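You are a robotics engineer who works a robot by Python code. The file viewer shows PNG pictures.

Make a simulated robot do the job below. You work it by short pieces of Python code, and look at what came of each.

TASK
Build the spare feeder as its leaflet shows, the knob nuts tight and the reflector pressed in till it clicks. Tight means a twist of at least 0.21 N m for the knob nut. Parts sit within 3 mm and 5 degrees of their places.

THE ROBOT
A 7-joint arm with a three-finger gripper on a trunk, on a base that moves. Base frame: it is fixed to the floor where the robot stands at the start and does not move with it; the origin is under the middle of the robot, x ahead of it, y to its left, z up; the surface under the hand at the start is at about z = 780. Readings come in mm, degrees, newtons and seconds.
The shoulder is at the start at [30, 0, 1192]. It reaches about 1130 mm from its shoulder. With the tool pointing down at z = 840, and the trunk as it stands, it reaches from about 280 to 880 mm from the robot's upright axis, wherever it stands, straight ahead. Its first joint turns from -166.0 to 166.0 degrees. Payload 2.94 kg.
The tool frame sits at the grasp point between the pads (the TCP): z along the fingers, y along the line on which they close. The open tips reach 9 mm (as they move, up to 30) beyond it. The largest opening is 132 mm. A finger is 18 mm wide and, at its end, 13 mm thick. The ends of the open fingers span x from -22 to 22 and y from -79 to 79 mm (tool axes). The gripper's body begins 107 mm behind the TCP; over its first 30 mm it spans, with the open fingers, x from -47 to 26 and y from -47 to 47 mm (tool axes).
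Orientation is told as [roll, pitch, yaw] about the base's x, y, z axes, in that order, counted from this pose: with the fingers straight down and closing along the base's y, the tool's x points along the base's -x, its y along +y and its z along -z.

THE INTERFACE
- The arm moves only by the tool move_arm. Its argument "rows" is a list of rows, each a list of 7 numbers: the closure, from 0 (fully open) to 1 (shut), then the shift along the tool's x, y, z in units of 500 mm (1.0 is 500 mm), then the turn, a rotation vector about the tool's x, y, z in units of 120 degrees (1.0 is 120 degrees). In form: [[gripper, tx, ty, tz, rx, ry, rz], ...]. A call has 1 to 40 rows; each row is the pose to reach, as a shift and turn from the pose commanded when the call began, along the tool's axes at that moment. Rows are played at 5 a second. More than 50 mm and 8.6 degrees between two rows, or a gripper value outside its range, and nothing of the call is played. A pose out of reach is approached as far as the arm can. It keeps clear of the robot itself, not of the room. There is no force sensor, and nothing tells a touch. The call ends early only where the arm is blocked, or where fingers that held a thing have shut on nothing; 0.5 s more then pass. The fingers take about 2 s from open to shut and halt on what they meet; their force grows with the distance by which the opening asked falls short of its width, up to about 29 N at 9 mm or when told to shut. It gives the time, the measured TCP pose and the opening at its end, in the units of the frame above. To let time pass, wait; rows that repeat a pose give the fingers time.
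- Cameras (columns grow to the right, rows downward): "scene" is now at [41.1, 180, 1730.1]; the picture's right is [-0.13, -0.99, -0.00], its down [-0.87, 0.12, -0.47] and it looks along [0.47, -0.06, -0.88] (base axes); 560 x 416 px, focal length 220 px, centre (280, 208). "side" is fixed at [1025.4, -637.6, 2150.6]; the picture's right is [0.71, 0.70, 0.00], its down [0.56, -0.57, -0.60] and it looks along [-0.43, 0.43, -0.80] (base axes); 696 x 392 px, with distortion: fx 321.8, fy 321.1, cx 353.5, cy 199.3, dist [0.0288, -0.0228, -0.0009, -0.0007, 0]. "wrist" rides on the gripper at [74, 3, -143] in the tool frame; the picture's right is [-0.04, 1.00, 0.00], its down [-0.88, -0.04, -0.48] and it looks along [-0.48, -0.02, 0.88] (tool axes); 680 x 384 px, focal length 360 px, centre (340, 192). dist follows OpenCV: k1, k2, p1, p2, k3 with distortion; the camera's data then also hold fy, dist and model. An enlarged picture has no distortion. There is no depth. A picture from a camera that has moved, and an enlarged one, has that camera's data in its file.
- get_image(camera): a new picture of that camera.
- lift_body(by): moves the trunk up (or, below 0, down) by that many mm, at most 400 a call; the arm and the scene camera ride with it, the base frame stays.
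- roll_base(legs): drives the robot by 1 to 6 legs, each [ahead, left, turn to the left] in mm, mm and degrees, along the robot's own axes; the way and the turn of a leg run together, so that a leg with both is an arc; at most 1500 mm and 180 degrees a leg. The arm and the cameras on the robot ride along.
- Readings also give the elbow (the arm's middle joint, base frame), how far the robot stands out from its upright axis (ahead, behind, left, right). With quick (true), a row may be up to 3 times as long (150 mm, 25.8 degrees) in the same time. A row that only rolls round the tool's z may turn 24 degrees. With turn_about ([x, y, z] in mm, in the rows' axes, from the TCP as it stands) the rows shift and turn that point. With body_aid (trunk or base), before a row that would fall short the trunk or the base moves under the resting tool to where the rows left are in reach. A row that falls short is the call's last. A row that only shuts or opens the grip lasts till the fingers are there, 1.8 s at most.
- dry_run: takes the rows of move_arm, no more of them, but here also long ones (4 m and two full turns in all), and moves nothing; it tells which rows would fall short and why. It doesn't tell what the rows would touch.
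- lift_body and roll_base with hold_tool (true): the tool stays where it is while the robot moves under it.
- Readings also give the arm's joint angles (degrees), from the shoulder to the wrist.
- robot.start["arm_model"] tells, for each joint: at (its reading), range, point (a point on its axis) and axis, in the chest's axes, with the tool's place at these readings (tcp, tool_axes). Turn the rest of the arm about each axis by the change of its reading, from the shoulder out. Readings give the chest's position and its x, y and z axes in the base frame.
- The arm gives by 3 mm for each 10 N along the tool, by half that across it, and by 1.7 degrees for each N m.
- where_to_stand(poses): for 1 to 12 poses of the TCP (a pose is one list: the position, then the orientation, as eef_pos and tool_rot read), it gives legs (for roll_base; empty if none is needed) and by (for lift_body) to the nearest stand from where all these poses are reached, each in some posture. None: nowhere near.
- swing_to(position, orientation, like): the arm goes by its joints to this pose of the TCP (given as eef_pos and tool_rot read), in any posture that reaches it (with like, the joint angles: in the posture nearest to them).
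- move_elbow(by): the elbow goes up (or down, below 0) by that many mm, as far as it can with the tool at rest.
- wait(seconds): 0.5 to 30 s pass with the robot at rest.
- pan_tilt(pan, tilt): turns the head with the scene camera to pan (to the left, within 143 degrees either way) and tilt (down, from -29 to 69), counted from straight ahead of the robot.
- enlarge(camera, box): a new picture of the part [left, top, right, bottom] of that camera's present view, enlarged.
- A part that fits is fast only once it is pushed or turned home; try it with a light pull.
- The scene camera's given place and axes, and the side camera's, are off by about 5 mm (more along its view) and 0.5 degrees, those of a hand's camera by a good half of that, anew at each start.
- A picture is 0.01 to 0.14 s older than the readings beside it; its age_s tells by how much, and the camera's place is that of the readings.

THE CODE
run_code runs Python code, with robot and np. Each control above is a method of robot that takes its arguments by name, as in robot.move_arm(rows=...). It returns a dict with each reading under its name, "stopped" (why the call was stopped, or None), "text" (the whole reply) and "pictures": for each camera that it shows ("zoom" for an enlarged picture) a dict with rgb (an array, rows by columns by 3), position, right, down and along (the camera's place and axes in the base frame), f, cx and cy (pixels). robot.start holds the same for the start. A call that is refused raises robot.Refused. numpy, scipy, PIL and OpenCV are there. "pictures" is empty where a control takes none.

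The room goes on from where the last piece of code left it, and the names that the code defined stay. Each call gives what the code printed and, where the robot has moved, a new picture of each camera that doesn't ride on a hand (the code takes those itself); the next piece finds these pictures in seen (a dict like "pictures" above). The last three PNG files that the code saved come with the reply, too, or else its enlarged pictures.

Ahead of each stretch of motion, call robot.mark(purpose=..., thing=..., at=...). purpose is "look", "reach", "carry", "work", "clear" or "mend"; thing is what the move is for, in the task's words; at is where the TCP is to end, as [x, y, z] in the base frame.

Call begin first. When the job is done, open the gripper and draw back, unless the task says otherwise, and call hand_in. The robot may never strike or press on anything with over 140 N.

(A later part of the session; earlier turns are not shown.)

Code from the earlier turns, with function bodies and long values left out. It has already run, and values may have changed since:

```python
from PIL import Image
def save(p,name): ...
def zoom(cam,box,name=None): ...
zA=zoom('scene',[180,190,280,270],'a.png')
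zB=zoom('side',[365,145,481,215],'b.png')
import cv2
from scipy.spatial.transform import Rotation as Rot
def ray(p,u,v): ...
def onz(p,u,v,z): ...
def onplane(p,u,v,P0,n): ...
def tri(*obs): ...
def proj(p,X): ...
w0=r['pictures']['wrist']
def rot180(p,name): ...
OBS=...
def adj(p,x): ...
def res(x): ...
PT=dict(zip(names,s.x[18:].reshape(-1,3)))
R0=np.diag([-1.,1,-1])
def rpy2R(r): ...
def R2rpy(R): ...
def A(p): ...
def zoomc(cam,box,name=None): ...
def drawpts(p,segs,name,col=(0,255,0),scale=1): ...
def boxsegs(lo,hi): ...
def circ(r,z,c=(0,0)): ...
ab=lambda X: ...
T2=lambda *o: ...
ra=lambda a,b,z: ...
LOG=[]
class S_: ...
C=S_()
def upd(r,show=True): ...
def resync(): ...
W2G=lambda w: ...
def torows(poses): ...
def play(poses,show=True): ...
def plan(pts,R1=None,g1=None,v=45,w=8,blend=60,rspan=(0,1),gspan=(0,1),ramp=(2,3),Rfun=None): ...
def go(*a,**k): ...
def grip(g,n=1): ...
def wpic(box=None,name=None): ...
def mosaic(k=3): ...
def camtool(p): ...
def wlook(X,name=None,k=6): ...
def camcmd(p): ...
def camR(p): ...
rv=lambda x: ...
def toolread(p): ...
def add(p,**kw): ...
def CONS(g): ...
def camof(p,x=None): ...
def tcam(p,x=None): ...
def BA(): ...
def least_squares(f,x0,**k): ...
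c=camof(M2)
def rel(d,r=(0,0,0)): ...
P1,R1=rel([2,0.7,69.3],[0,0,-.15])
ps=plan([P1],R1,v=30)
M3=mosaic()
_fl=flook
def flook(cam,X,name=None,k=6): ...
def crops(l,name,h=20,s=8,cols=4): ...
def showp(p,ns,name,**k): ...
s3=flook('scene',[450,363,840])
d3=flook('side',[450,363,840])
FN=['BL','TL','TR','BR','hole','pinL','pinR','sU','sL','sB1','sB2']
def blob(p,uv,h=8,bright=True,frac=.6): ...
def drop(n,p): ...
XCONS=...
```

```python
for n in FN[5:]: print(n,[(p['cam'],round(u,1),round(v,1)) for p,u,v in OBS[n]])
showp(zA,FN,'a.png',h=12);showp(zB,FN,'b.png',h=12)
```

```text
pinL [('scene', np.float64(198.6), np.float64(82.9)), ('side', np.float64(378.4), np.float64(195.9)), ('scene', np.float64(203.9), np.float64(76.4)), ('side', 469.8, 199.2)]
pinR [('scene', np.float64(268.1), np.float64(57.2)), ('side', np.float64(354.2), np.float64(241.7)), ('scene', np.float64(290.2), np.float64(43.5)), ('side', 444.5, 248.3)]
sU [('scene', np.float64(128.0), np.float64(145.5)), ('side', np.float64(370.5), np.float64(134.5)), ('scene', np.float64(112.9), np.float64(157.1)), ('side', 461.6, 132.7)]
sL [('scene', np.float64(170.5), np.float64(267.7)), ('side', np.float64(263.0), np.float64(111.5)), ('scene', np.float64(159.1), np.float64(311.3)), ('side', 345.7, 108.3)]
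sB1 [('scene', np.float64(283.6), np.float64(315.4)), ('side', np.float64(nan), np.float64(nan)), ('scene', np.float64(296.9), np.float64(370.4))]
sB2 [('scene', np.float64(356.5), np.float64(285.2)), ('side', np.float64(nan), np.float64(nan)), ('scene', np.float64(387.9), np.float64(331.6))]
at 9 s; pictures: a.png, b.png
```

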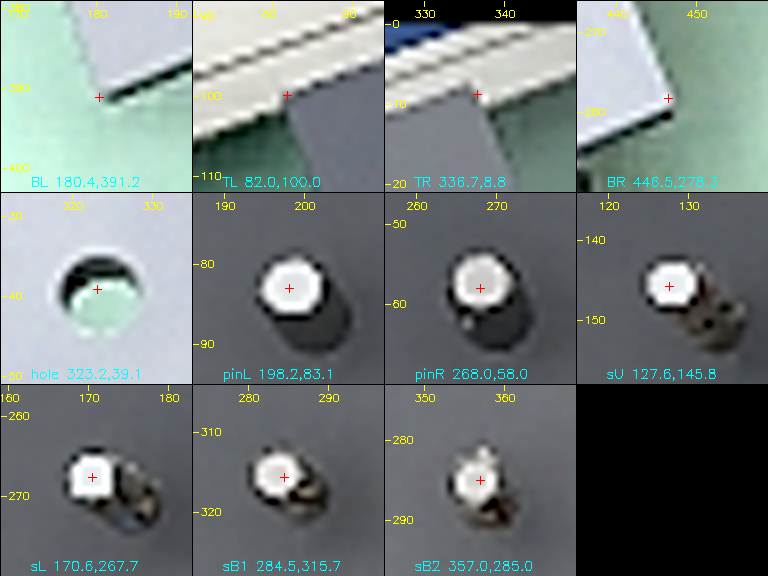

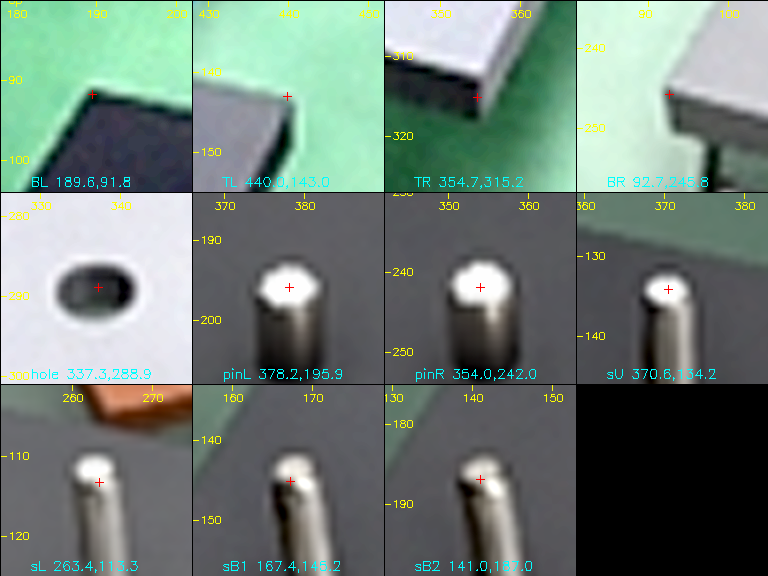

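```python
def add(p,**kw):
    for n,uv in kw.items(): OBS[n]=[o for o in OBS.get(n,[]) if o[0] is not p]+[(p,*uv)]
add(zB,sB1=(167.8,143.7),sB2=(141.2,185.9),TR=(355.3,312.6),hole=(337,289.4),BL=(189,91.3),TL=(440.5,143.3));add(zA,TR=(336,8),BR=(447.2,279.3),hole=(323.6,39.8),TL=(81.6,100))
BA()
unit=lambda v:np.array(v)/np.linalg.norm(v)
def feeder():
    global FU,FV,FNn,FR,FO,FYAW,FTILT
    v=(PT['TL']-PT['TR']+PT['BL']-PT['BR']);u=PT['TL']-PT['BL']+PT['TR']-PT['BR']
    FYAW=(np.degrees(np.arctan2(v[1],v[0]))-90+np.degrees(np.arctan2(u[1],u[0])))/2;FTILT=np.degrees(np.arcsin(unit(u)[2]))
    FR=Rot.from_euler('yz',[-FTILT,FYAW],degrees=True).as_matrix();FU,FV,FNn=FR.T;FO=np.mean([PT[n] for n in FN[:4]],0)
    print('yaw',FYAW,'tilt',FTILT,FO)
    for n in FN: print(n,PT[n],toF(PT[n]))
toF=lambda X:(np.array(X)-FO)@FR
frF=lambda x:FO+FR@np.array(x,float)
RF=lambda yaw:FR@rv([0,0,yaw])@R0
feeder()
c=camof(M3);print(c['tP'],C.P)
WT={n:(PT[n]-c['tP'])@c['tR'] for n in('wh1','wh2','wc1','wc2','wf1a','wf1b','wf2a','wf2b')};print(WT)
def quad(a,b,c,st=6):
    a,b,c=map(np.array,(a,b,c));s,t=np.meshgrid(np.linspace(0,1,int(np.linalg.norm(b-a)/st)+2),np.linspace(0,1,int(np.linalg.norm(c-a)/st)+2));return a+s.reshape(-1,1)*(b-a)+t.reshape(-1,1)*(c-a)
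def seg(a,b): return np.linspace(a,b,40)
def obst():
    l1=ab(PT['L1tr']);a1=l1[0]
    O={'L1':np.vstack([quad(PT['L1tr'],PT['L1tl'],PT['L1br'])]+[seg(ra(a1-30,b,990),ra(a1+38,b,780)) for b in(-261,-9)]),
       'L2':quad(PT['L2tr'],PT['L2tl'],PT['L2tr']+PT['L1br']-PT['L1tr']),'feeder':quad(PT['BL'],PT['TL'],PT['BR']),'studs':np.array([PT[n] for n in FN[5:]])}
    return O
def handboxes(w):
    h=w/2
    return [([-26,-47,-160],[26,47,-105]),([-47,-16,-165],[-26,16,-120]),([26,-14,-178],[98,20,-132]),([-22,h,-40],[22,h+22,10]),([-9,-h-22,-40],[9,-h,10]),([-22,h,10],[22,h+14,30]),([-9,-h-14,10],[9,-h,30]),([-22,min(h,20),-105],[22,max(h+24,46),-40]),([-9,-max(h+24,46),-105],[9,-min(h,20),-40])]
def clear(poses,held=[],O=None):
    O=O or obst();out={};ps=[(C.P,C.R,C.g)]+list(poses);pp=[]
    for i,(a,b) in enumerate(zip(ps[:-1],ps[1:])):
        if i or np.linalg.norm(a[0]-b[0])<60: pp.append((i-.5,(a[0]+b[0])/2,Rot.from_matrix([a[1],b[1]]).mean().as_matrix(),min(a[2],b[2])))
        pp.append((i,*b))
    for n,Q in O.items():
        best=(1e9,)
        for i,P,R,g in pp:
            q=(Q-P)@R
            for j,(lo,hi) in enumerate(handboxes(max(132*(1-g),4))+held):
                best=min(best,(np.linalg.norm(np.maximum(0,np.maximum(lo-q,q-hi)),axis=1).min(),i,j))
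            best=min(best,(np.linalg.norm(q-np.c_[0*q[:,:2],np.clip(q[:,2],-268,-205)],axis=1).min()-47,i,20))
            W=P-268*R[:,2];d=np.array([107,-111,0])-W*[1,1,0];L=np.linalg.norm(d);e=unit(d/L+[0,0,np.interp(L,[400,600,740,860],[1.4,1.1,.7,.35])])
            t=np.clip((Q-W)@e,0,400);best=min(best,((np.linalg.norm(Q-W-t[:,None]*e,axis=1)-47-t*.05).min(),i,21))
        out[n]=(round(float(best[0])),)+best[1:]
    return out
Rw=RF(90);pinmid=(toF(PT['pinL'])+toF(PT['pinR']))/2
Pw=frF([pinmid[0],pinmid[1],3])-Rw@(WT['wh1']+WT['wh2'])/2;print(Pw,ab(Pw))
C.P=c['tP'].copy()
ps=plan([C.P+[0,0,70],ra(700,-240,960),ra(685,130,975),Pw+FNn*75,Pw+FNn*32],Rw,blend=[35,70,90,25],rspan=(.60,.95),v=40)
print(len(ps),clear(ps,[([-58,-3,16],[58,200,40])]))
for p in ps: print(ab(p[0]),R2rpy(p[1]))
```

```text
rms 0.39 max 2.2 he [ 1.54  0.64 -1.15 -0.04 -0.07  0.01] +- [0.59 0.48 0.87 0.09 0.09 0.09]
yaw 16.307310944985872 tilt 12.09255559018082 [447.61 362.67 842.54]
BL [292.02 436.94 815.03] [-131.38  114.97    0.02]
TL [538.55 508.91 870.05] [131.27 114.82   0.02]
TR [603.18 288.41 870.04] [ 131.38 -114.95   -0.02]
BR [356.66 216.42 815.02] [-131.27 -114.84   -0.02]
hole [573.94 301.86 864.85] [106.54 -93.84  -0.01]
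pinL [538.22 408.12 876.45] [104.62  18.18  12.27]
pinR [555.67 348.62 876.45] [104.66 -43.83  12.26]
sU [486.32 465.9  876.3 ] [71.75 88.2  19.16]
sL [382.79 435.76 853.69] [-38.42  88.34  19.63]
sB1 [335.74 348.99 838.72] [-109.54   18.28   19.56]
sB2 [353.12 289.4  838.72] [-109.59  -43.79   19.58]
[839.67 -31.58 813.23] [837.89 -32.55 812.57]
{'wh1': array([-29.  ,  16.88,  32.49]), 'wh2': array([32.88, 16.81, 32.57]), 'wc1': array([-54.76, 199.25,  32.39]), 'wc2': array([ 58.58, 198.14,  32.56]), 'wf1a': array([-55.49,   2.87,  16.11]), 'wf1b': array([-55.43,  -2.87,  16.09]), 'wf2a': array([58.51,  2.59, 16.26]), 'wf2b': array([58.47, -3.33, 16.27])}
[557.53 383.49 902.73] [643.12 210.47 902.73]
24 {'L1': (47, 23, 2), 'L2': (37, 3.5, 9), 'feeder': (28, 23, 9), 'studs': (15, 23, 9)}
[ 796.6  -267.37  826.45] [ 0.    0.   23.95]
[ 796.47 -267.33  852.88] [ 0.    0.   23.95]
[ 784.03 -263.8   889.75] [ 0.    0.   23.95]
[ 755.52 -255.73  915.88] [ 0.    0.   23.95]
[ 726.35 -242.84  939.09] [ 0.    0.   23.95]
[ 705.53 -214.24  955.84] [ 0.    0.   23.95]
[ 697.51 -176.22  962.51] [ 0.    0.   23.95]
[ 695.81 -136.64  964.19] [ 0.    0.   23.95]
[694.2  -97.05 965.8 ] [ 0.    0.   23.95]
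[692.6  -57.46 967.4 ] [ 0.    0.   23.95]
[690.99 -17.87 969.01] [ 0.    0.   23.95]
[689.96   7.77 970.04] [-0.82 -0.64 30.39]
[689.05  30.22 970.95] [-1.9  -1.28 38.24]
[688.    52.66 971.86] [-3.06 -1.77 46.1 ]
[686.08  75.04 972.73] [-4.27 -2.1  53.97]
[682.96  97.29 973.54] [-5.52 -2.26 61.85]
[678.29 119.27 974.28] [-6.78 -2.24 69.73]
[671.57 140.7  974.91] [-8.03 -2.06 77.61]
[662.08 161.06 975.38] [-9.24 -1.7  85.48]
[649.47 179.66 975.66] [-10.38  -1.18  93.34]
[636.57 197.99 974.92] [-11.45  -0.51 101.18]
[630.86 209.54 963.13] [-12.09   0.   106.31]
[634.34 210.48 943.72] [-12.09   0.   106.31]
[636.42 210.48 934.02] [-12.09   0.   106.31]
at 9 s; pictures: none, as the robot has not moved
```

```python
robot.mark(purpose='carry',thing='wear sheet of the spare feeder',at=Pw.tolist())
play(ps)
M4=mosaic();wpic(name='a.png');s4=flook('scene',Pw+[-60,-20,-30],'b.png');d4=flook('side',Pw+[-60,-20,-30],'c.png');print(toolread(M4)[0]-C.P)
```

```text
t 14.0 pos [549.1 380.1 934.5] rot [-11.9, -0.5, 106.3] w 6.0 stop None | meas-cmd(tool) [ 0.88  2.19 -0.96] [-0.19 -0.49  0.11] q [-52.5, 23.7, 30.3, 86.5, -13.4, 29.9, -42.6]
[-1.55 -1.49  0.67]
at 14 s; pictures: scene, side, a.png, b.png, c.png
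```

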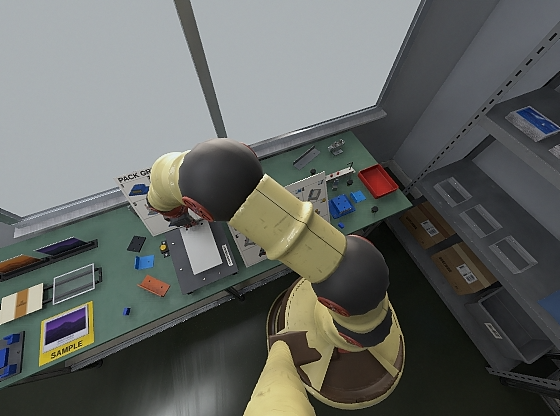

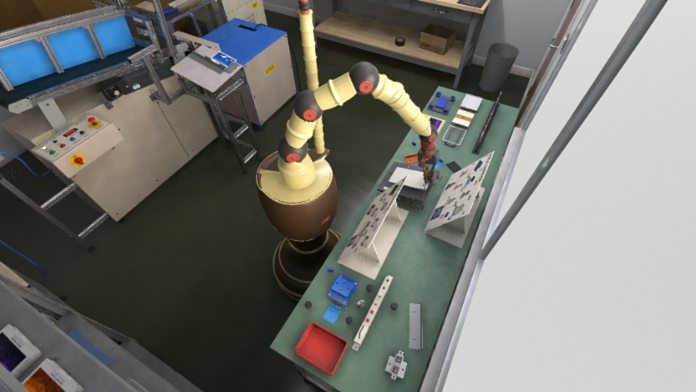

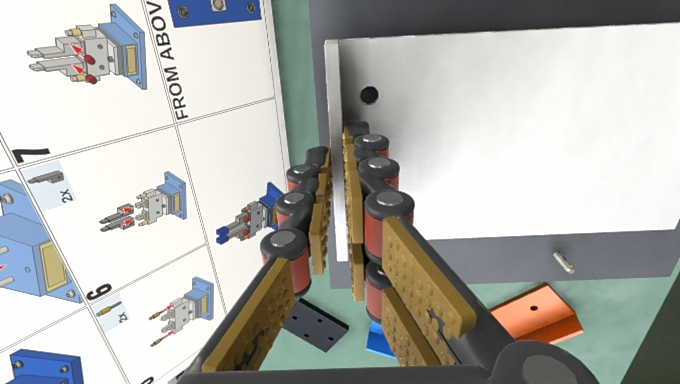

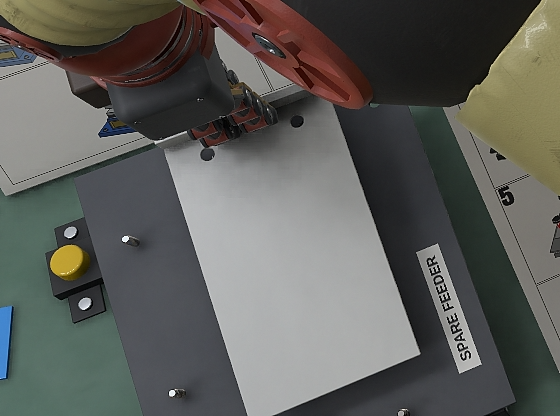

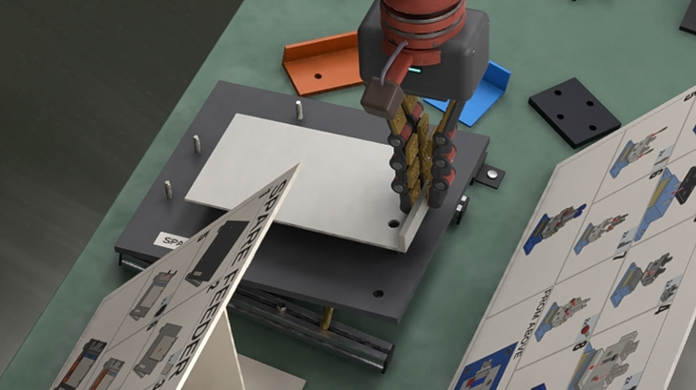

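```python
t4=wpic([313,63,427,127]);c=camof(t4)
def fcirc(X,r,dz=0): return circ(r,dz)@FR.T+X
def fsegs():
    S=[seg(PT[a],PT[b]) for a,b in[('BL','TL'),('TL','TR'),('TR','BR'),('BR','BL')]]+[fcirc(PT['hole'],4.3)]
    for n in FN[5:]: r=3.5 if 'pin' in n else 2.8;S+=[fcirc(PT[n],r),fcirc(PT[n],r,-toF(PT[n])[2])]
    return S
def gam(c,g=.5): c=dict(c);c['rgb']=255*(np.asarray(c['rgb'])/255.)**g;return c
drawpts(gam(c),fsegs(),'a.png')
drawpts(camof(M4),fsegs(),'/tmp/o.png');Image.open('/tmp/o.png').crop((800,0,2040,1152)).save('b.png')
showp(M4,['sL','BL','oh2','of2'],'c.png',h=40,s=4)
```

```text
at 14 s; pictures: a.png, b.png, c.png
```

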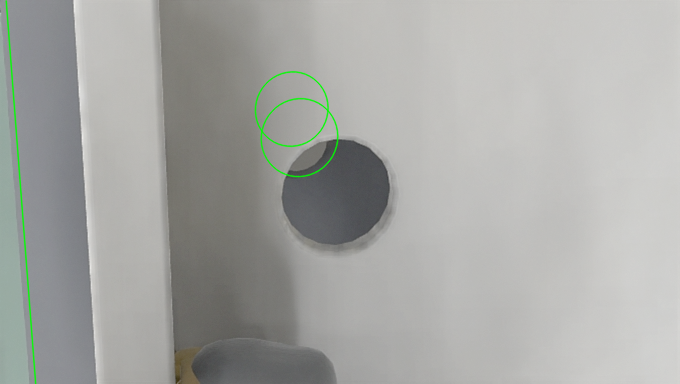

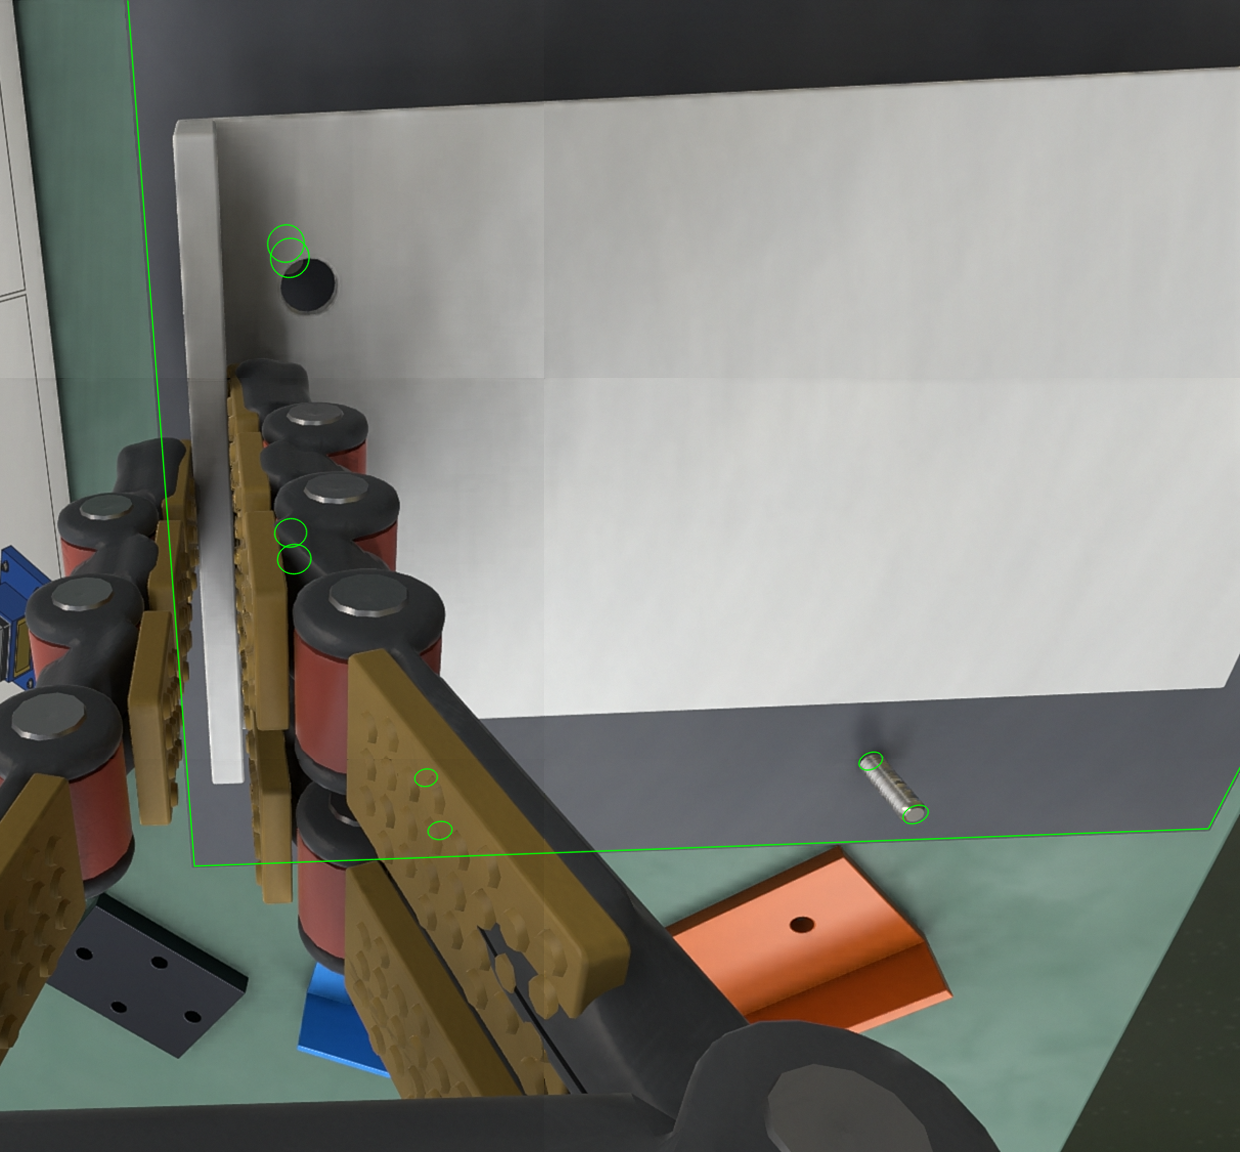

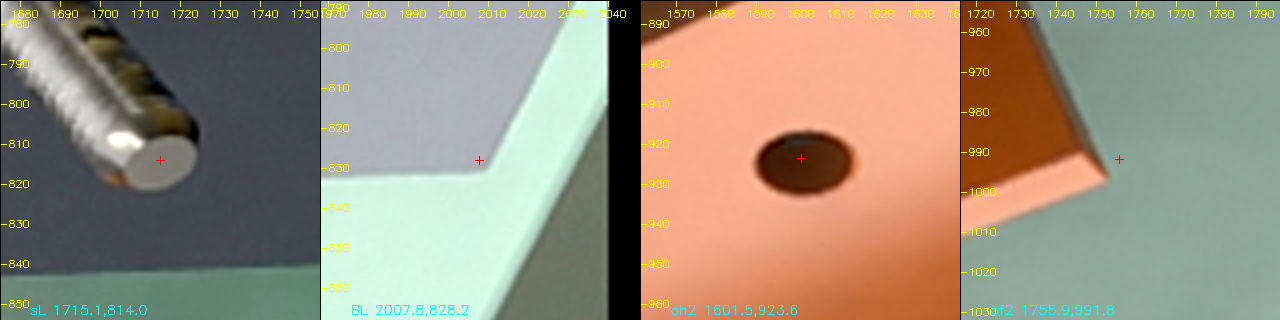

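```python
add(M4,sL=(1715.2,814.5),BL=(2010,830.7),oh2=(1602,924.8),TL=(994.5,867));M4['sg']=1.5
add(t4,pinR=(294.5,138));t4['sg']=2.5
BA();feeder();c=camof(M4)
def tF(c): return toF(c['tP']),Rot.from_matrix(FR.T@c['tR']@R0.T).as_euler('xyz',degrees=True)
print(tF(c))
hT=onplane(tcam(t4),338,194,np.array([0,0,32.55]),np.array([0,0,1.]));print(hT,toF(c['tP']+c['tR']@hT))
def settrue(c): C.P=c['tP'].copy();C.R=c['tR'].copy()
settrue(c);Rw=RF(90-.15);pr=toF(PT['pinR'])
Pw=frF([pr[0],pr[1],3])-Rw@hT;print(Pw,(Pw-C.P)@FR)
go([Pw+FNn*15],Rw,v=15)
t5=wpic([313,63,427,127]);drawpts(gam(camof(t5)),fsegs(),'a.png');M5=mosaic();showp(M5,['sL','BL','oh2','TL'],'b.png',h=40,s=4);print(tF(camof(t5)))
```

```text
rms 0.39 max 2.2 he [ 1.52  0.72 -1.15 -0.03 -0.06  0.01] +- [0.55 0.46 0.85 0.08 0.09 0.09]
yaw 16.318006706975297 tilt 12.022495747184603 [447.53 362.7  842.86]
BL [291.88 437.   815.52] [-131.37  115.04    0.02]
TL [538.43 508.98 870.21] [131.22 114.85   0.02]
TR [603.17 288.41 870.2 ] [ 131.38 -115.03   -0.02]
BR [356.64 216.41 815.5 ] [-131.22 -114.86   -0.02]
hole [573.96 301.87 865.04] [106.58 -93.9   -0.02]
pinL [538.25 408.18 876.58] [104.67  18.16  12.18]
pinR [555.92 348.66 876.58] [104.91 -43.92  12.13]
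sU [486.34 465.95 876.47] [71.8  88.19 19.07]
sL [382.83 435.81 853.71] [-38.38  88.35  19.27]
sB1 [335.72 349.02 838.95] [-109.52   18.28   19.33]
sB2 [353.11 289.42 838.95] [-109.59  -43.8    19.34]
(array([119.61, -11.96,  68.26]), array([ 0.11, -0.47, 89.92]))
[32.83 16.75 32.55] [102.75 -44.49  35.48]
[557.83 383.38 902.99] [  2.13   0.82 -32.71]
t 15.3 pos [555.2 383.9 918.1] rot [-12.1, 0.5, 106.4] w 6.0 stop None | meas-cmd(tool) [-1.24 -0.82 -0.28] [ 0.08  0.47 -0.33] q [-52.6, 26.2, 30.5, 84.6, -15.3, 29.8, -40.9]
(array([122.95,  -9.19,  50.45]), array([-0.04,  0.45, 90.21]))
at 15 s; pictures: scene, side, a.png, b.png
```

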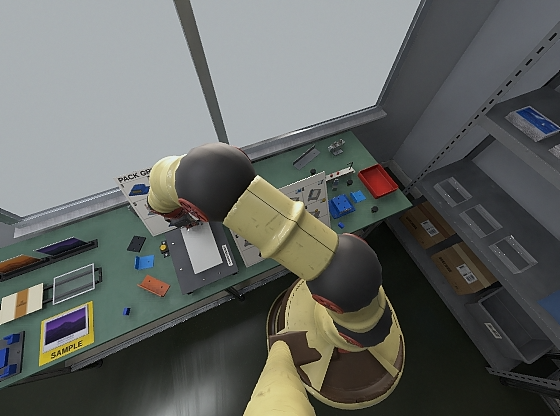

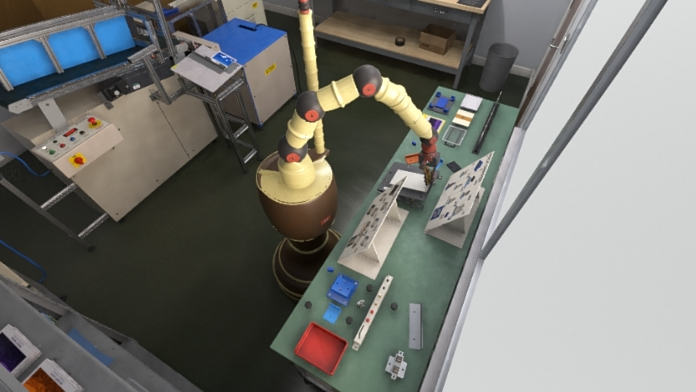

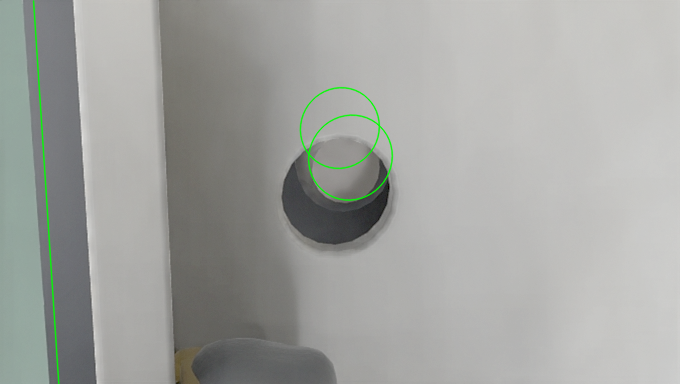

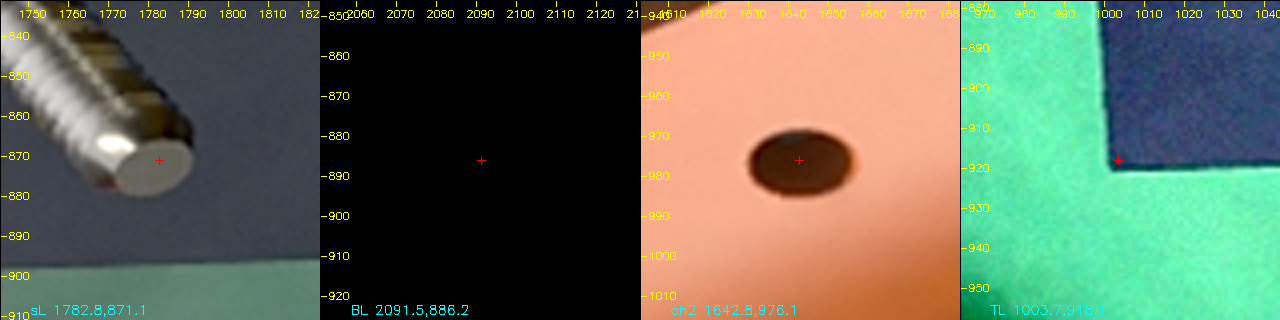

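```python
add(M5,sL=(1781,873),oh2=(1643.3,977),TL=(1001.3,920.7));M5['sg']=1.5
add(t5,pinR=(345.5,167.5));t5['sg']=2
BA();feeder();c=camof(M5);print(tF(c))
for h,n in((hT,'pinR'),(hT+[-62,0.07,0],'pinL')): print(toF(c['tP']+c['tR']@h)-toF(PT[n]))
```

```text
rms 0.39 max 2.2 he [ 1.54  0.76 -1.14 -0.03 -0.07  0.03] +- [0.55 0.45 0.85 0.08 0.09 0.08]
yaw 16.305226900526 tilt 12.020512606932943 [447.56 362.95 842.92]
BL [291.87 437.29 815.57] [-131.43  115.06    0.02]
TL [538.56 509.28 870.29] [131.3  114.9    0.02]
TR [603.24 288.61 870.27] [ 131.43 -115.05   -0.02]
BR [356.57 216.6  815.55] [-131.3  -114.92   -0.02]
hole [573.98 302.07 865.1 ] [106.58 -93.92  -0.02]
pinL [538.29 408.44 876.57] [104.67  18.19  12.12]
pinR [555.92 349.02 876.57] [104.91 -43.79  12.07]
sU [486.37 466.22 876.5 ] [71.78 88.23 19.04]
sL [382.82 436.06 853.7 ] [-38.46  88.35  19.21]
sB1 [335.69 349.27 838.98] [-109.59   18.28   19.3 ]
sB2 [353.07 289.65 838.98] [-109.64  -43.82   19.32]
(array([122.63,  -9.79,  50.31]), array([-0.04,  0.44, 90.2 ]))
[1.12 0.87 5.93]
[1.06 0.88 5.4 ]
at 15 s; pictures: none, as the robot has not moved
```

```python
P0=C.P.copy()
go([P0+FR@[-1.1,-.8,-2],P0+FR@[-1.1,-.8,-14.8]],v=6,blend=2)
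t6=wpic([313,63,427,127]);drawpts(gam(camof(t6)),fsegs(),'a.png');print(tF(camof(t6)));flook('side',Pw+[-60,-20,-30],'b.png');wpic(name='c.png')
```

```text
t 16.7 pos [558.3 382.3 902.8] rot [-11.9, 0.3, 106.5] w 6.0 stop None | meas-cmd(tool) [ 0.37 -1.21  0.41] [-0.12  0.26 -0.39] q [-52.2, 27.5, 30.9, 84.0, -14.9, 28.7, -41.5]
(array([121.57, -11.76,  35.49]), array([ 0.18,  0.29, 90.26]))
at 17 s; pictures: scene, side, a.png, b.png, c.png
```

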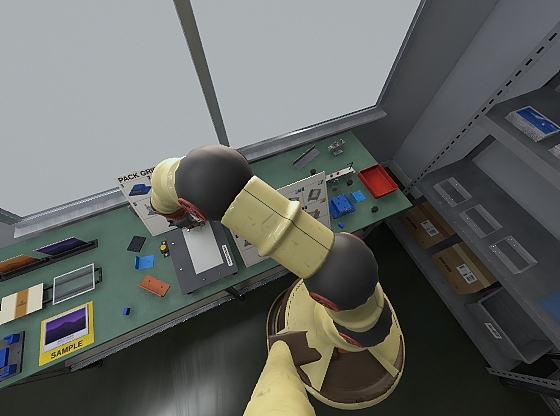

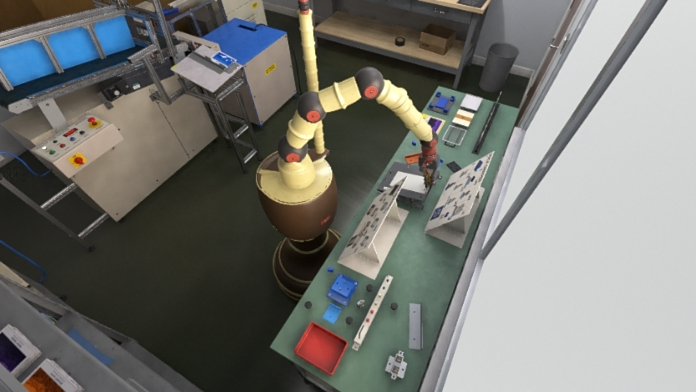

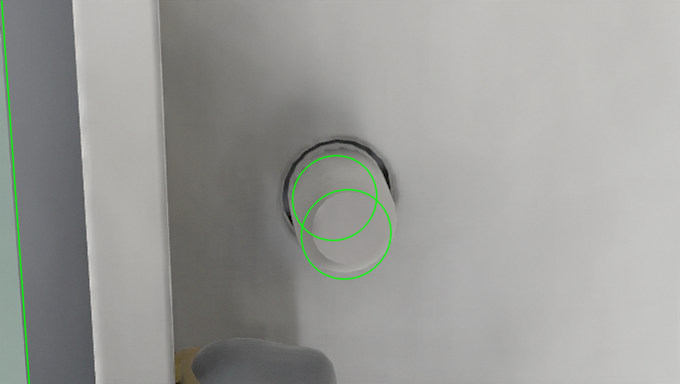

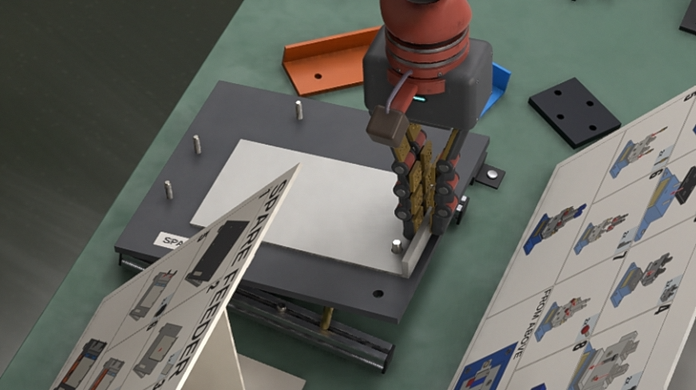

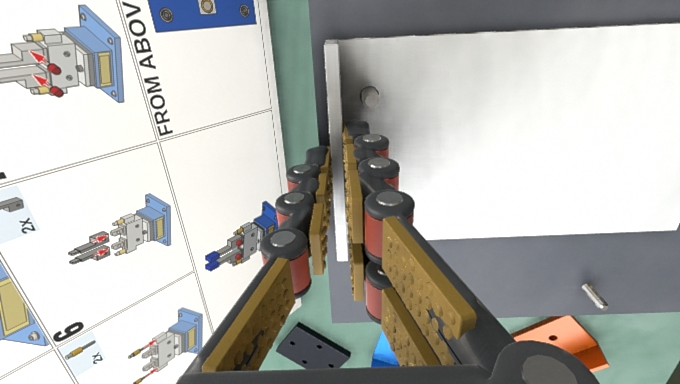

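```python
c4=camof(M4);Cb=LOG[3];T=Cb[1]@c4['tR'].T
C.P=Cb[0]+T@(C.P-c4['tP']);C.R=T@C.R;print(toF(C.P),R2rpy(C.R))
ang=lambda v:np.degrees(np.arctan2(v[1],v[0]))
fm=(PT['b1f1']+PT['b1f2'])/2;y1=ang(PT['b1f1']-PT['b1f2'])+180;print(fm,y1)
robot.mark(purpose='clear',thing='wear sheet of the spare feeder',at=(C.P+FNn*45).tolist())
grip(W2G(24))
robot.mark(purpose='reach',thing='first blue shim of the spare feeder',at=[fm[0],fm[1],816])
ps=plan([C.P+FNn*50,[fm[0],fm[1],925],[fm[0],fm[1],862]],rpy2R([0,0,y1]),blend=30,rspan=(.1,.9));print(len(ps),clear(ps))
play(ps)
M7=mosaic();M7['sg']=1.5;wpic(name='a.png');showp(M7,['b1h','b1c','b1c2','b1f1','b1f2','oh1','oh2','sU','sL','TL','BL','of1'],'b.png',h=40,s=4);flook('side',Pw+[-60,-20,-30],'c.png')
```

```text
[122.3  -11.68  34.78] [-12.21   0.44 106.13]
[453.8  648.37 805.02] 182.97855958955998
t 17.8 pos [558.6 382.6 902.7] rot [-12.2, 0.3, 106.1] w 23.4 stop None | meas-cmd(tool) [ 0.63  0.21 -0.34] [-0.01 -0.13  0.06] q [-52.3, 27.4, 31.1, 84.0, -15.7, 28.4, -40.4]
14 {'L1': (47, 0, 2), 'L2': (91, -0.5, 6), 'feeder': (12, -0.5, 5), 'studs': (8, -0.5, 5)}
t 21.2 pos [454. 647. 861.] rot [0.0, -0.2, -177.2] w 24.0 stop None | meas-cmd(tool) [0.13 1.38 1.  ] [ 0.   -0.2   0.18] q [-67.1, 66.2, 10.0, 42.0, 0.2, 61.4, -115.8]
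at 21 s; pictures: scene, side, a.png, b.png, c.png
```

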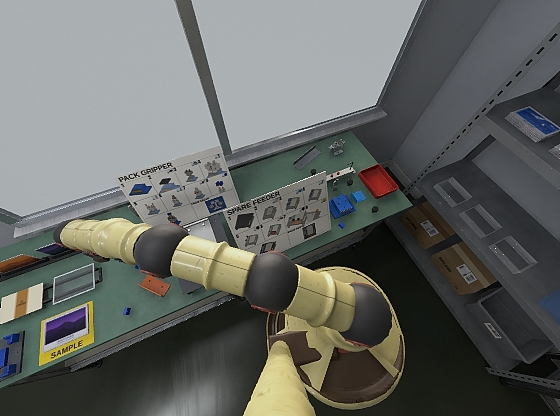

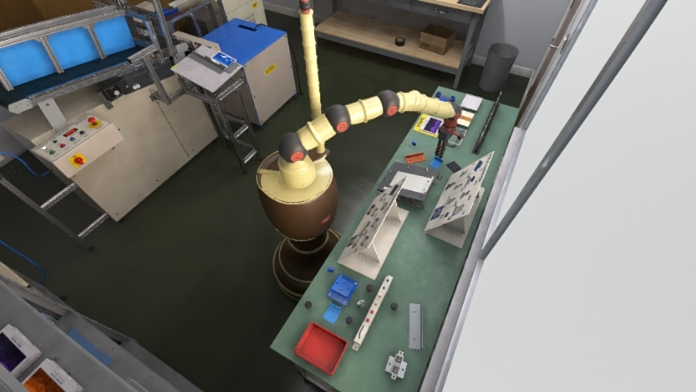

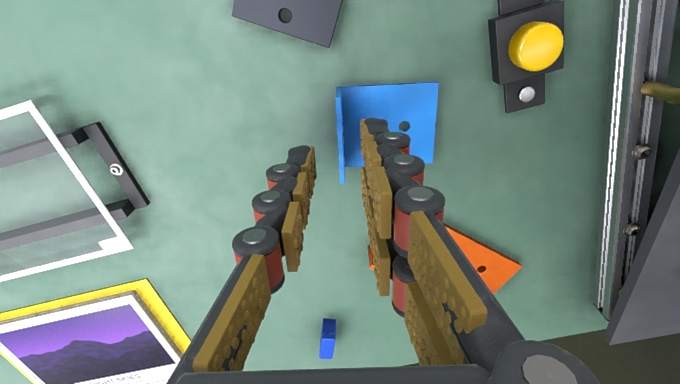

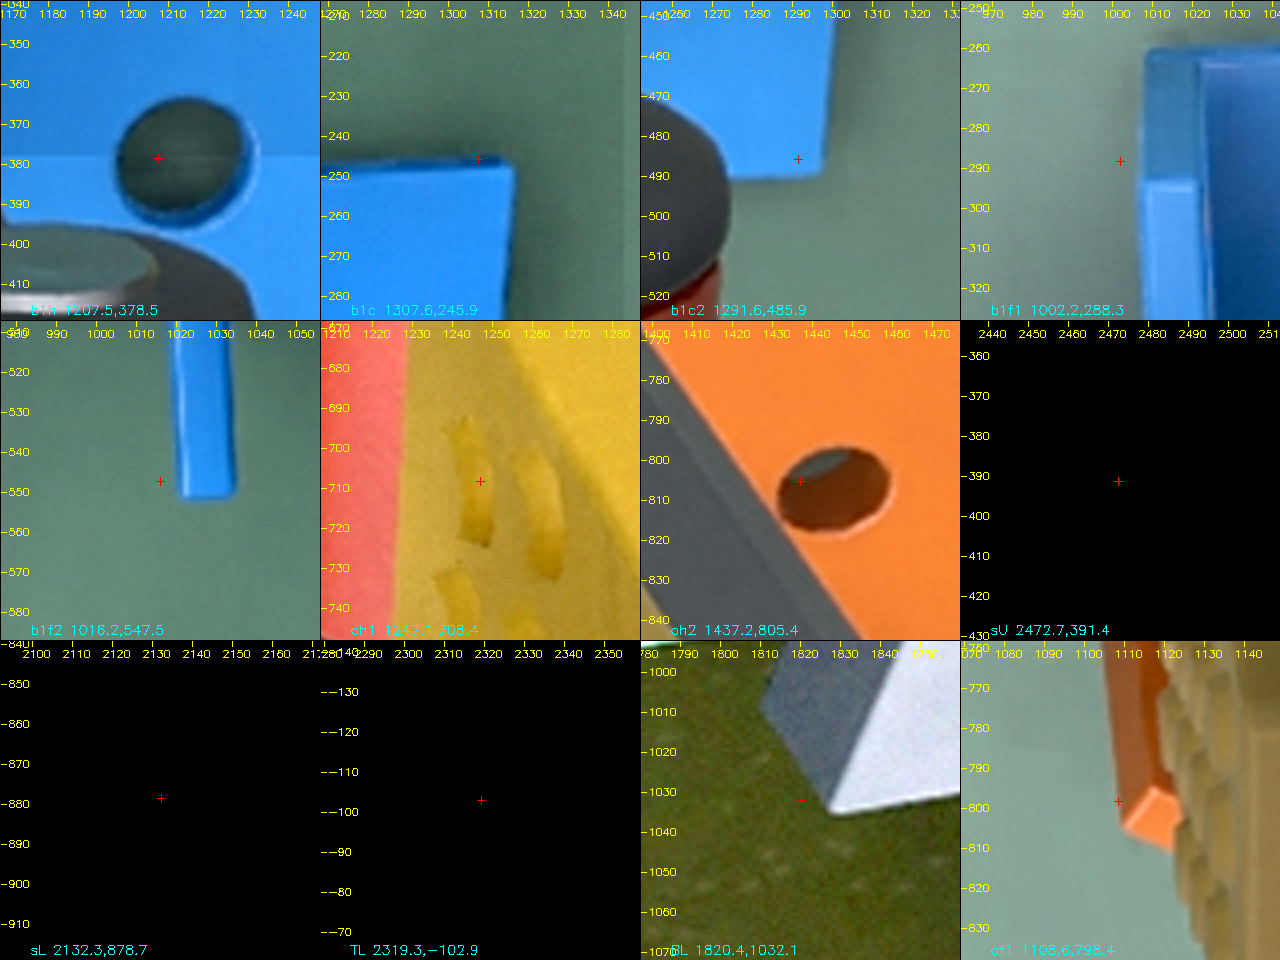

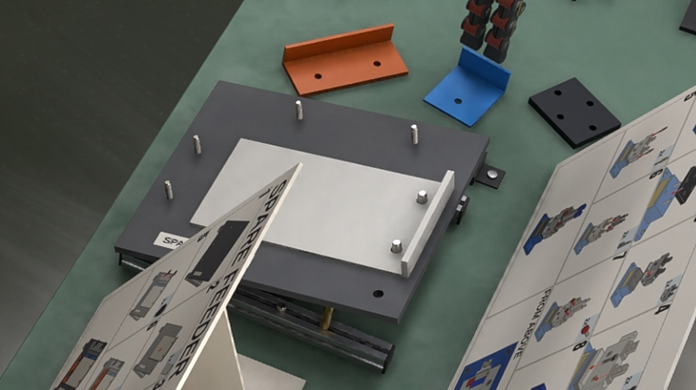

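```python
add(M7,b1h=(1214.5,379.5),b1c=(1316.5,247.5),b1c2=(1298,490),b1f1=(1014.5,292.5),b1f2=(1027.5,552),oh2=(1445.8,807.8),BL=(1827.5,1035.5))
tR=wlook(onz(camof(M7),537*3,46*3,810),'c.png',k=4)
BA();feeder();c=camof(M7)
def intool(c,ns): return {n:(PT[n]-c['tP'])@c['tR'] for n in ns}
BT=intool(c,['b1h','b1c','b1c2','b1f1','b1f2']);print(BT,c['tP']-C.P,R2rpy(c['tR']))
m=(BT['b1f1']+BT['b1f2'])/2;da=ang(BT['b1f1']-BT['b1f2']);print(m,da)
P1,R1=rel([m[0],m[1],BT['b1h'][2]-35],[0,0,da])
ps=plan([P1],R1,v=30);play(ps+[(P1,R1,1.0)])
M8=mosaic();M8['sg']=1.5;wpic(name='a.png');showp(M8,['b1h','b1c','b1c2','b1f1','b1f2','oh2','BL'],'b.png',h=40,s=4)
```

```text
rms 0.39 max 2.3 he [ 1.84  0.68 -1.55 -0.04 -0.06  0.02] +- [0.49 0.44 0.81 0.08 0.09 0.08]
yaw 16.29757561063597 tilt 12.001084176259285 [447.61 362.23 843.76]
BL [292.17 436.47 816.49] [-131.23  114.89    0.02]
TL [538.5  508.33 871.04] [131.1  114.73   0.03]
TR [603.06 287.99 871.02] [ 131.23 -114.87   -0.03]
BR [356.73 216.11 816.48] [-131.1  -114.74   -0.02]
hole [573.85 301.43 865.87] [106.42 -93.78  -0.02]
pinL [538.23 407.66 877.29] [104.51  18.18  12.06]
pinR [555.83 348.38 877.29] [104.77 -43.66  12.  ]
sU [486.39 465.34 877.25] [71.67 88.09 19.  ]
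sL [383.   435.27 854.47] [-38.39  88.24  19.11]
sB1 [335.9  348.58 839.87] [-109.43   18.26   19.29]
sB2 [353.24 289.06 839.87] [-109.5   -43.74   19.3 ]
{'b1h': array([ 0.74, 42.7 , 79.46]), 'b1c': array([27.6 , 62.13, 79.35]), 'b1c2': array([-26.27,  62.83,  80.27]), 'b1f1': array([27.3 ,  0.99, 54.78]), 'b1f2': array([-26.4 ,   1.15,  55.03])} [-0.3  -0.69 -0.96] [  -0.04   -0.27 -177.13]
[ 0.45  1.07 54.9 ] -0.16736645865505825
t 23.5 pos [454.1 647.4 816. ] rot [0.1, -0.2, -176.7] w 2.8 stop None | meas-cmd(tool) [-0.2  -0.09  1.54] [-0.1  -0.2  -0.15] q [-67.0, 70.3, 10.1, 39.7, 0.2, 59.6, -116.4]
at 24 s; pictures: scene, side, c.png, a.png, b.png
```

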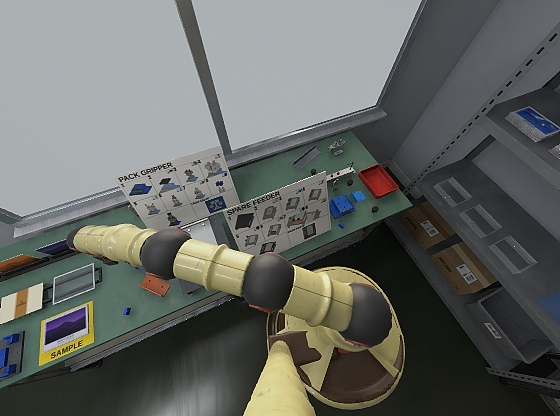

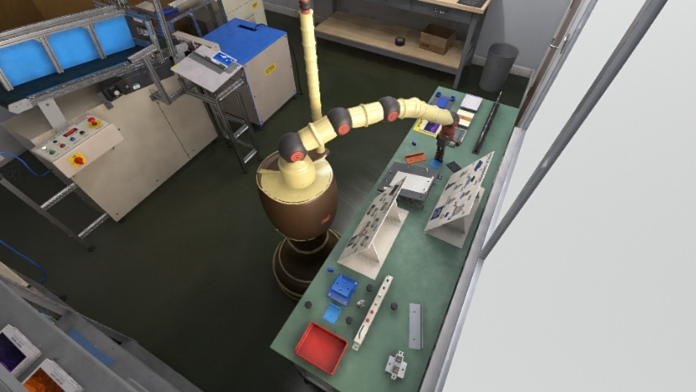

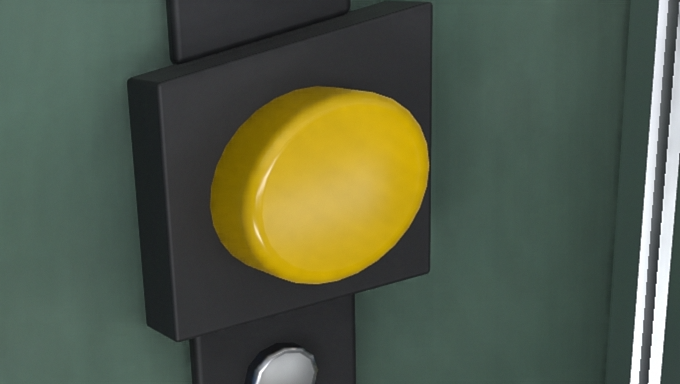

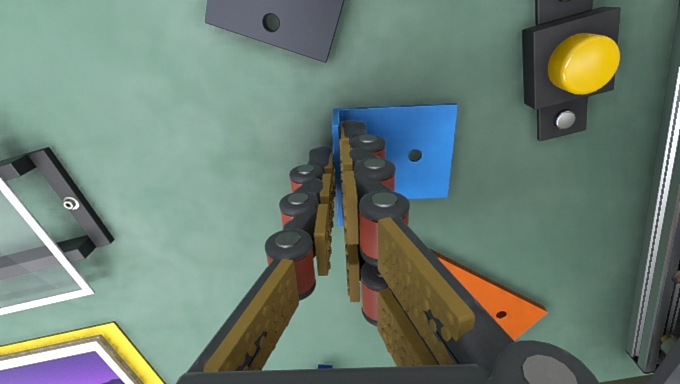

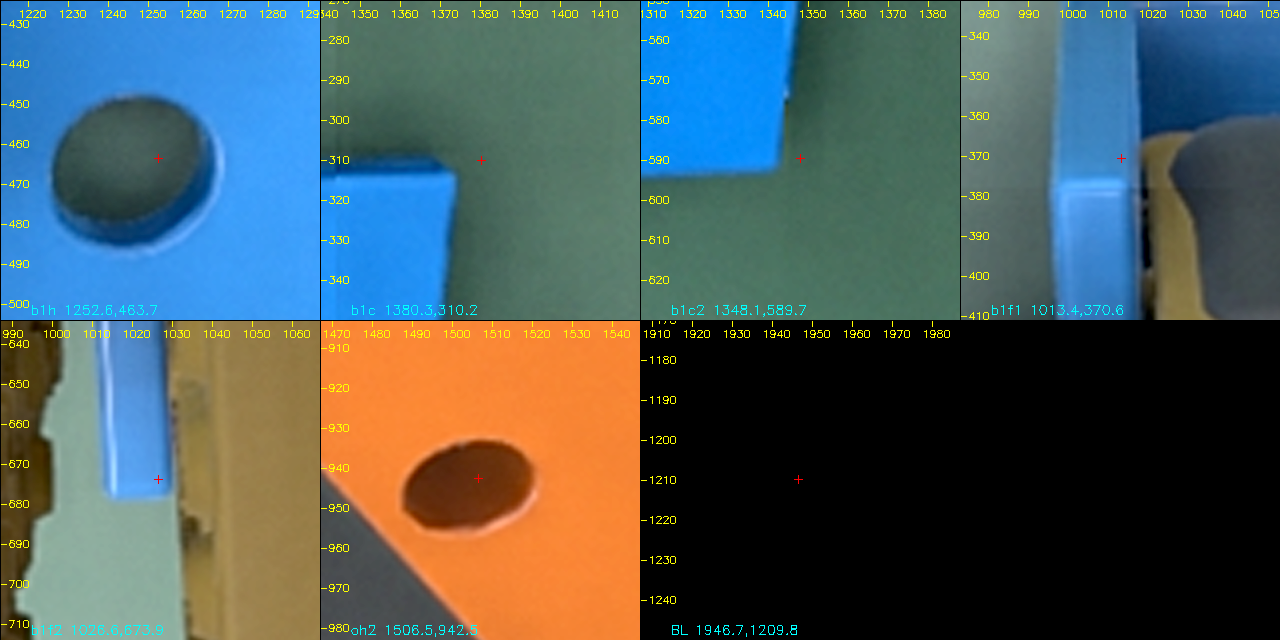

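```python
ez=np.array([0,0,1.])
def tz(p,u,v,z): return onplane(tcam(p),u,v,ez*z,ez)
add(M8,oh2=(1504.3,944.8));BA();c=camof(M8);zb=((PT['b1h']-c['tP'])@c['tR'])[2];print(zb)
bh=tz(M8,1247,467,zb);print(bh,tz(M8,1374,312.5,zb),tz(M8,1342.5,593,zb),tz(M8,1006,375.5,zb-24.6),tz(M8,1021.5,678.5,zb-24.6))
feeder();Rb=RF(0);su=toF(PT['sU']);Pb=frF([su[0],su[1],3])-Rb@bh
robot.mark(purpose='carry',thing='first blue shim of the spare feeder',at=Pb.tolist())
ps=plan([C.P+[0,0,110],Pb+FNn*52,Pb+FNn*24],Rb,blend=[60,20],rspan=(.08,.94),w=8.3);print(len(ps),clear(ps,[([-27,-2,10],[27,63,38])]))
print(robot.dry_run(rows=torows(ps))['text'],R2rpy(ps[12][1]))
```

```text
rms 0.39 max 2.3 he [ 1.85  0.72 -1.53 -0.04 -0.07  0.02] +- [0.48 0.44 0.8  0.08 0.09 0.08]
34.80293905605303
[-0.78 41.47 34.8 ] [26.14 61.09 34.8 ] [-27.53  61.07  34.8 ] [25.96 -0.1  10.2 ] [-27.8   -0.16  10.2 ]
yaw 16.307104370601067 tilt 12.00019248088349 [447.5  362.29 843.76]
BL [292.01 436.52 816.49] [-131.25  114.9     0.02]
TL [538.38 508.43 871.05] [131.13 114.74   0.03]
TR [602.98 288.07 871.02] [ 131.25 -114.89   -0.03]
BR [356.63 216.14 816.47] [-131.12 -114.76   -0.02]
hole [573.76 301.5  865.87] [106.44 -93.8   -0.02]
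pinL [538.12 407.74 877.29] [104.53  18.18  12.06]
pinR [555.75 348.44 877.29] [104.79 -43.68  12.  ]
sU [486.26 465.42 877.25] [71.68 88.1  19.  ]
sL [382.86 435.32 854.48] [-38.4   88.25  19.12]
sB1 [335.78 348.63 839.86] [-109.45   18.26   19.28]
sB2 [353.13 289.1  839.86] [-109.51  -43.75   19.29]
24 {'L1': (145, 22.5, 0), 'L2': (90, -0.5, 9), 'feeder': (24, 23, 9), 'studs': (5, 23, 9)}
every row is in reach [-5.3  -6.98 90.74]
at 24 s; pictures: scene, side
```

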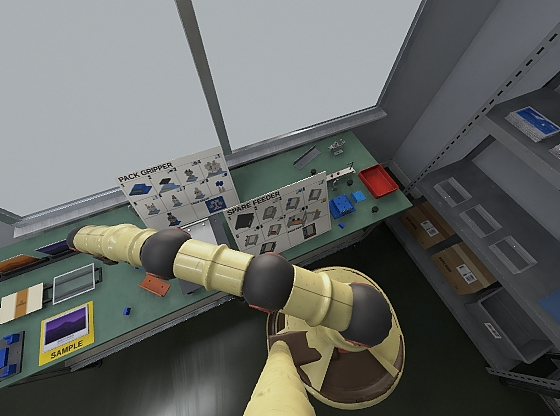

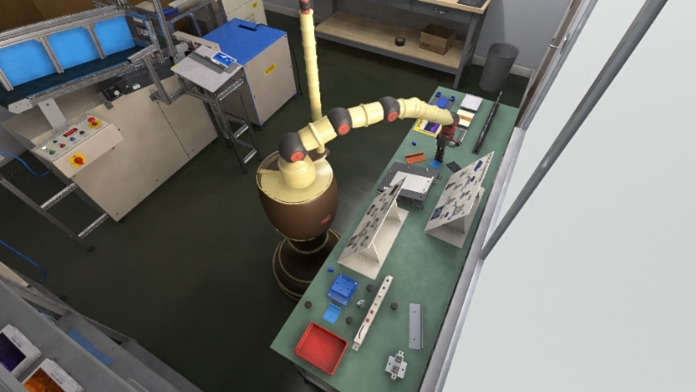

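```python
play(ps)
def tlook(X,name=None,k=6):
    uv=proj(tcam(w0),X);bw,bh_=680/k,384/k
    x0=np.clip(uv[0]-bw/2,0,680-bw);y0=np.clip(uv[1]-bh_/2,0,384-bh_)
    p=wpic([x0,y0,x0+bw,y0+bh_],name);p['sg']=2;return p
def inview(p,ns):
    H,W=p['rgb'].shape[:2];c=camof(p);return [n for n in ns if 5<proj(c,PT[n])[0]<W-5 and 5<proj(c,PT[n])[1]<H-5]
M9=mosaic();M9['sg']=1.5;wpic(name='a.png');t9=tlook(bh);drawpts(gam(camof(t9),.7),fsegs(),'b.png');showp(M9,inview(M9,FN),'c.png',h=40,s=4);print(tF(camof(M9)))
```

```text
t 28.8 pos [488.8 421.5 918.2] rot [-0.2, -11.8, 16.6] w 2.8 stop None | meas-cmd(tool) [ 0.39 -1.4   0.69] [ 0.14  0.2  -0.29] q [-59.6, 24.1, 33.0, 84.0, -16.0, 31.0, 56.3]
(array([71.26, 45.92, 62.41]), array([-0.13,  0.2 ,  0.35]))
at 29 s; pictures: scene, side, a.png, b.png, c.png
```

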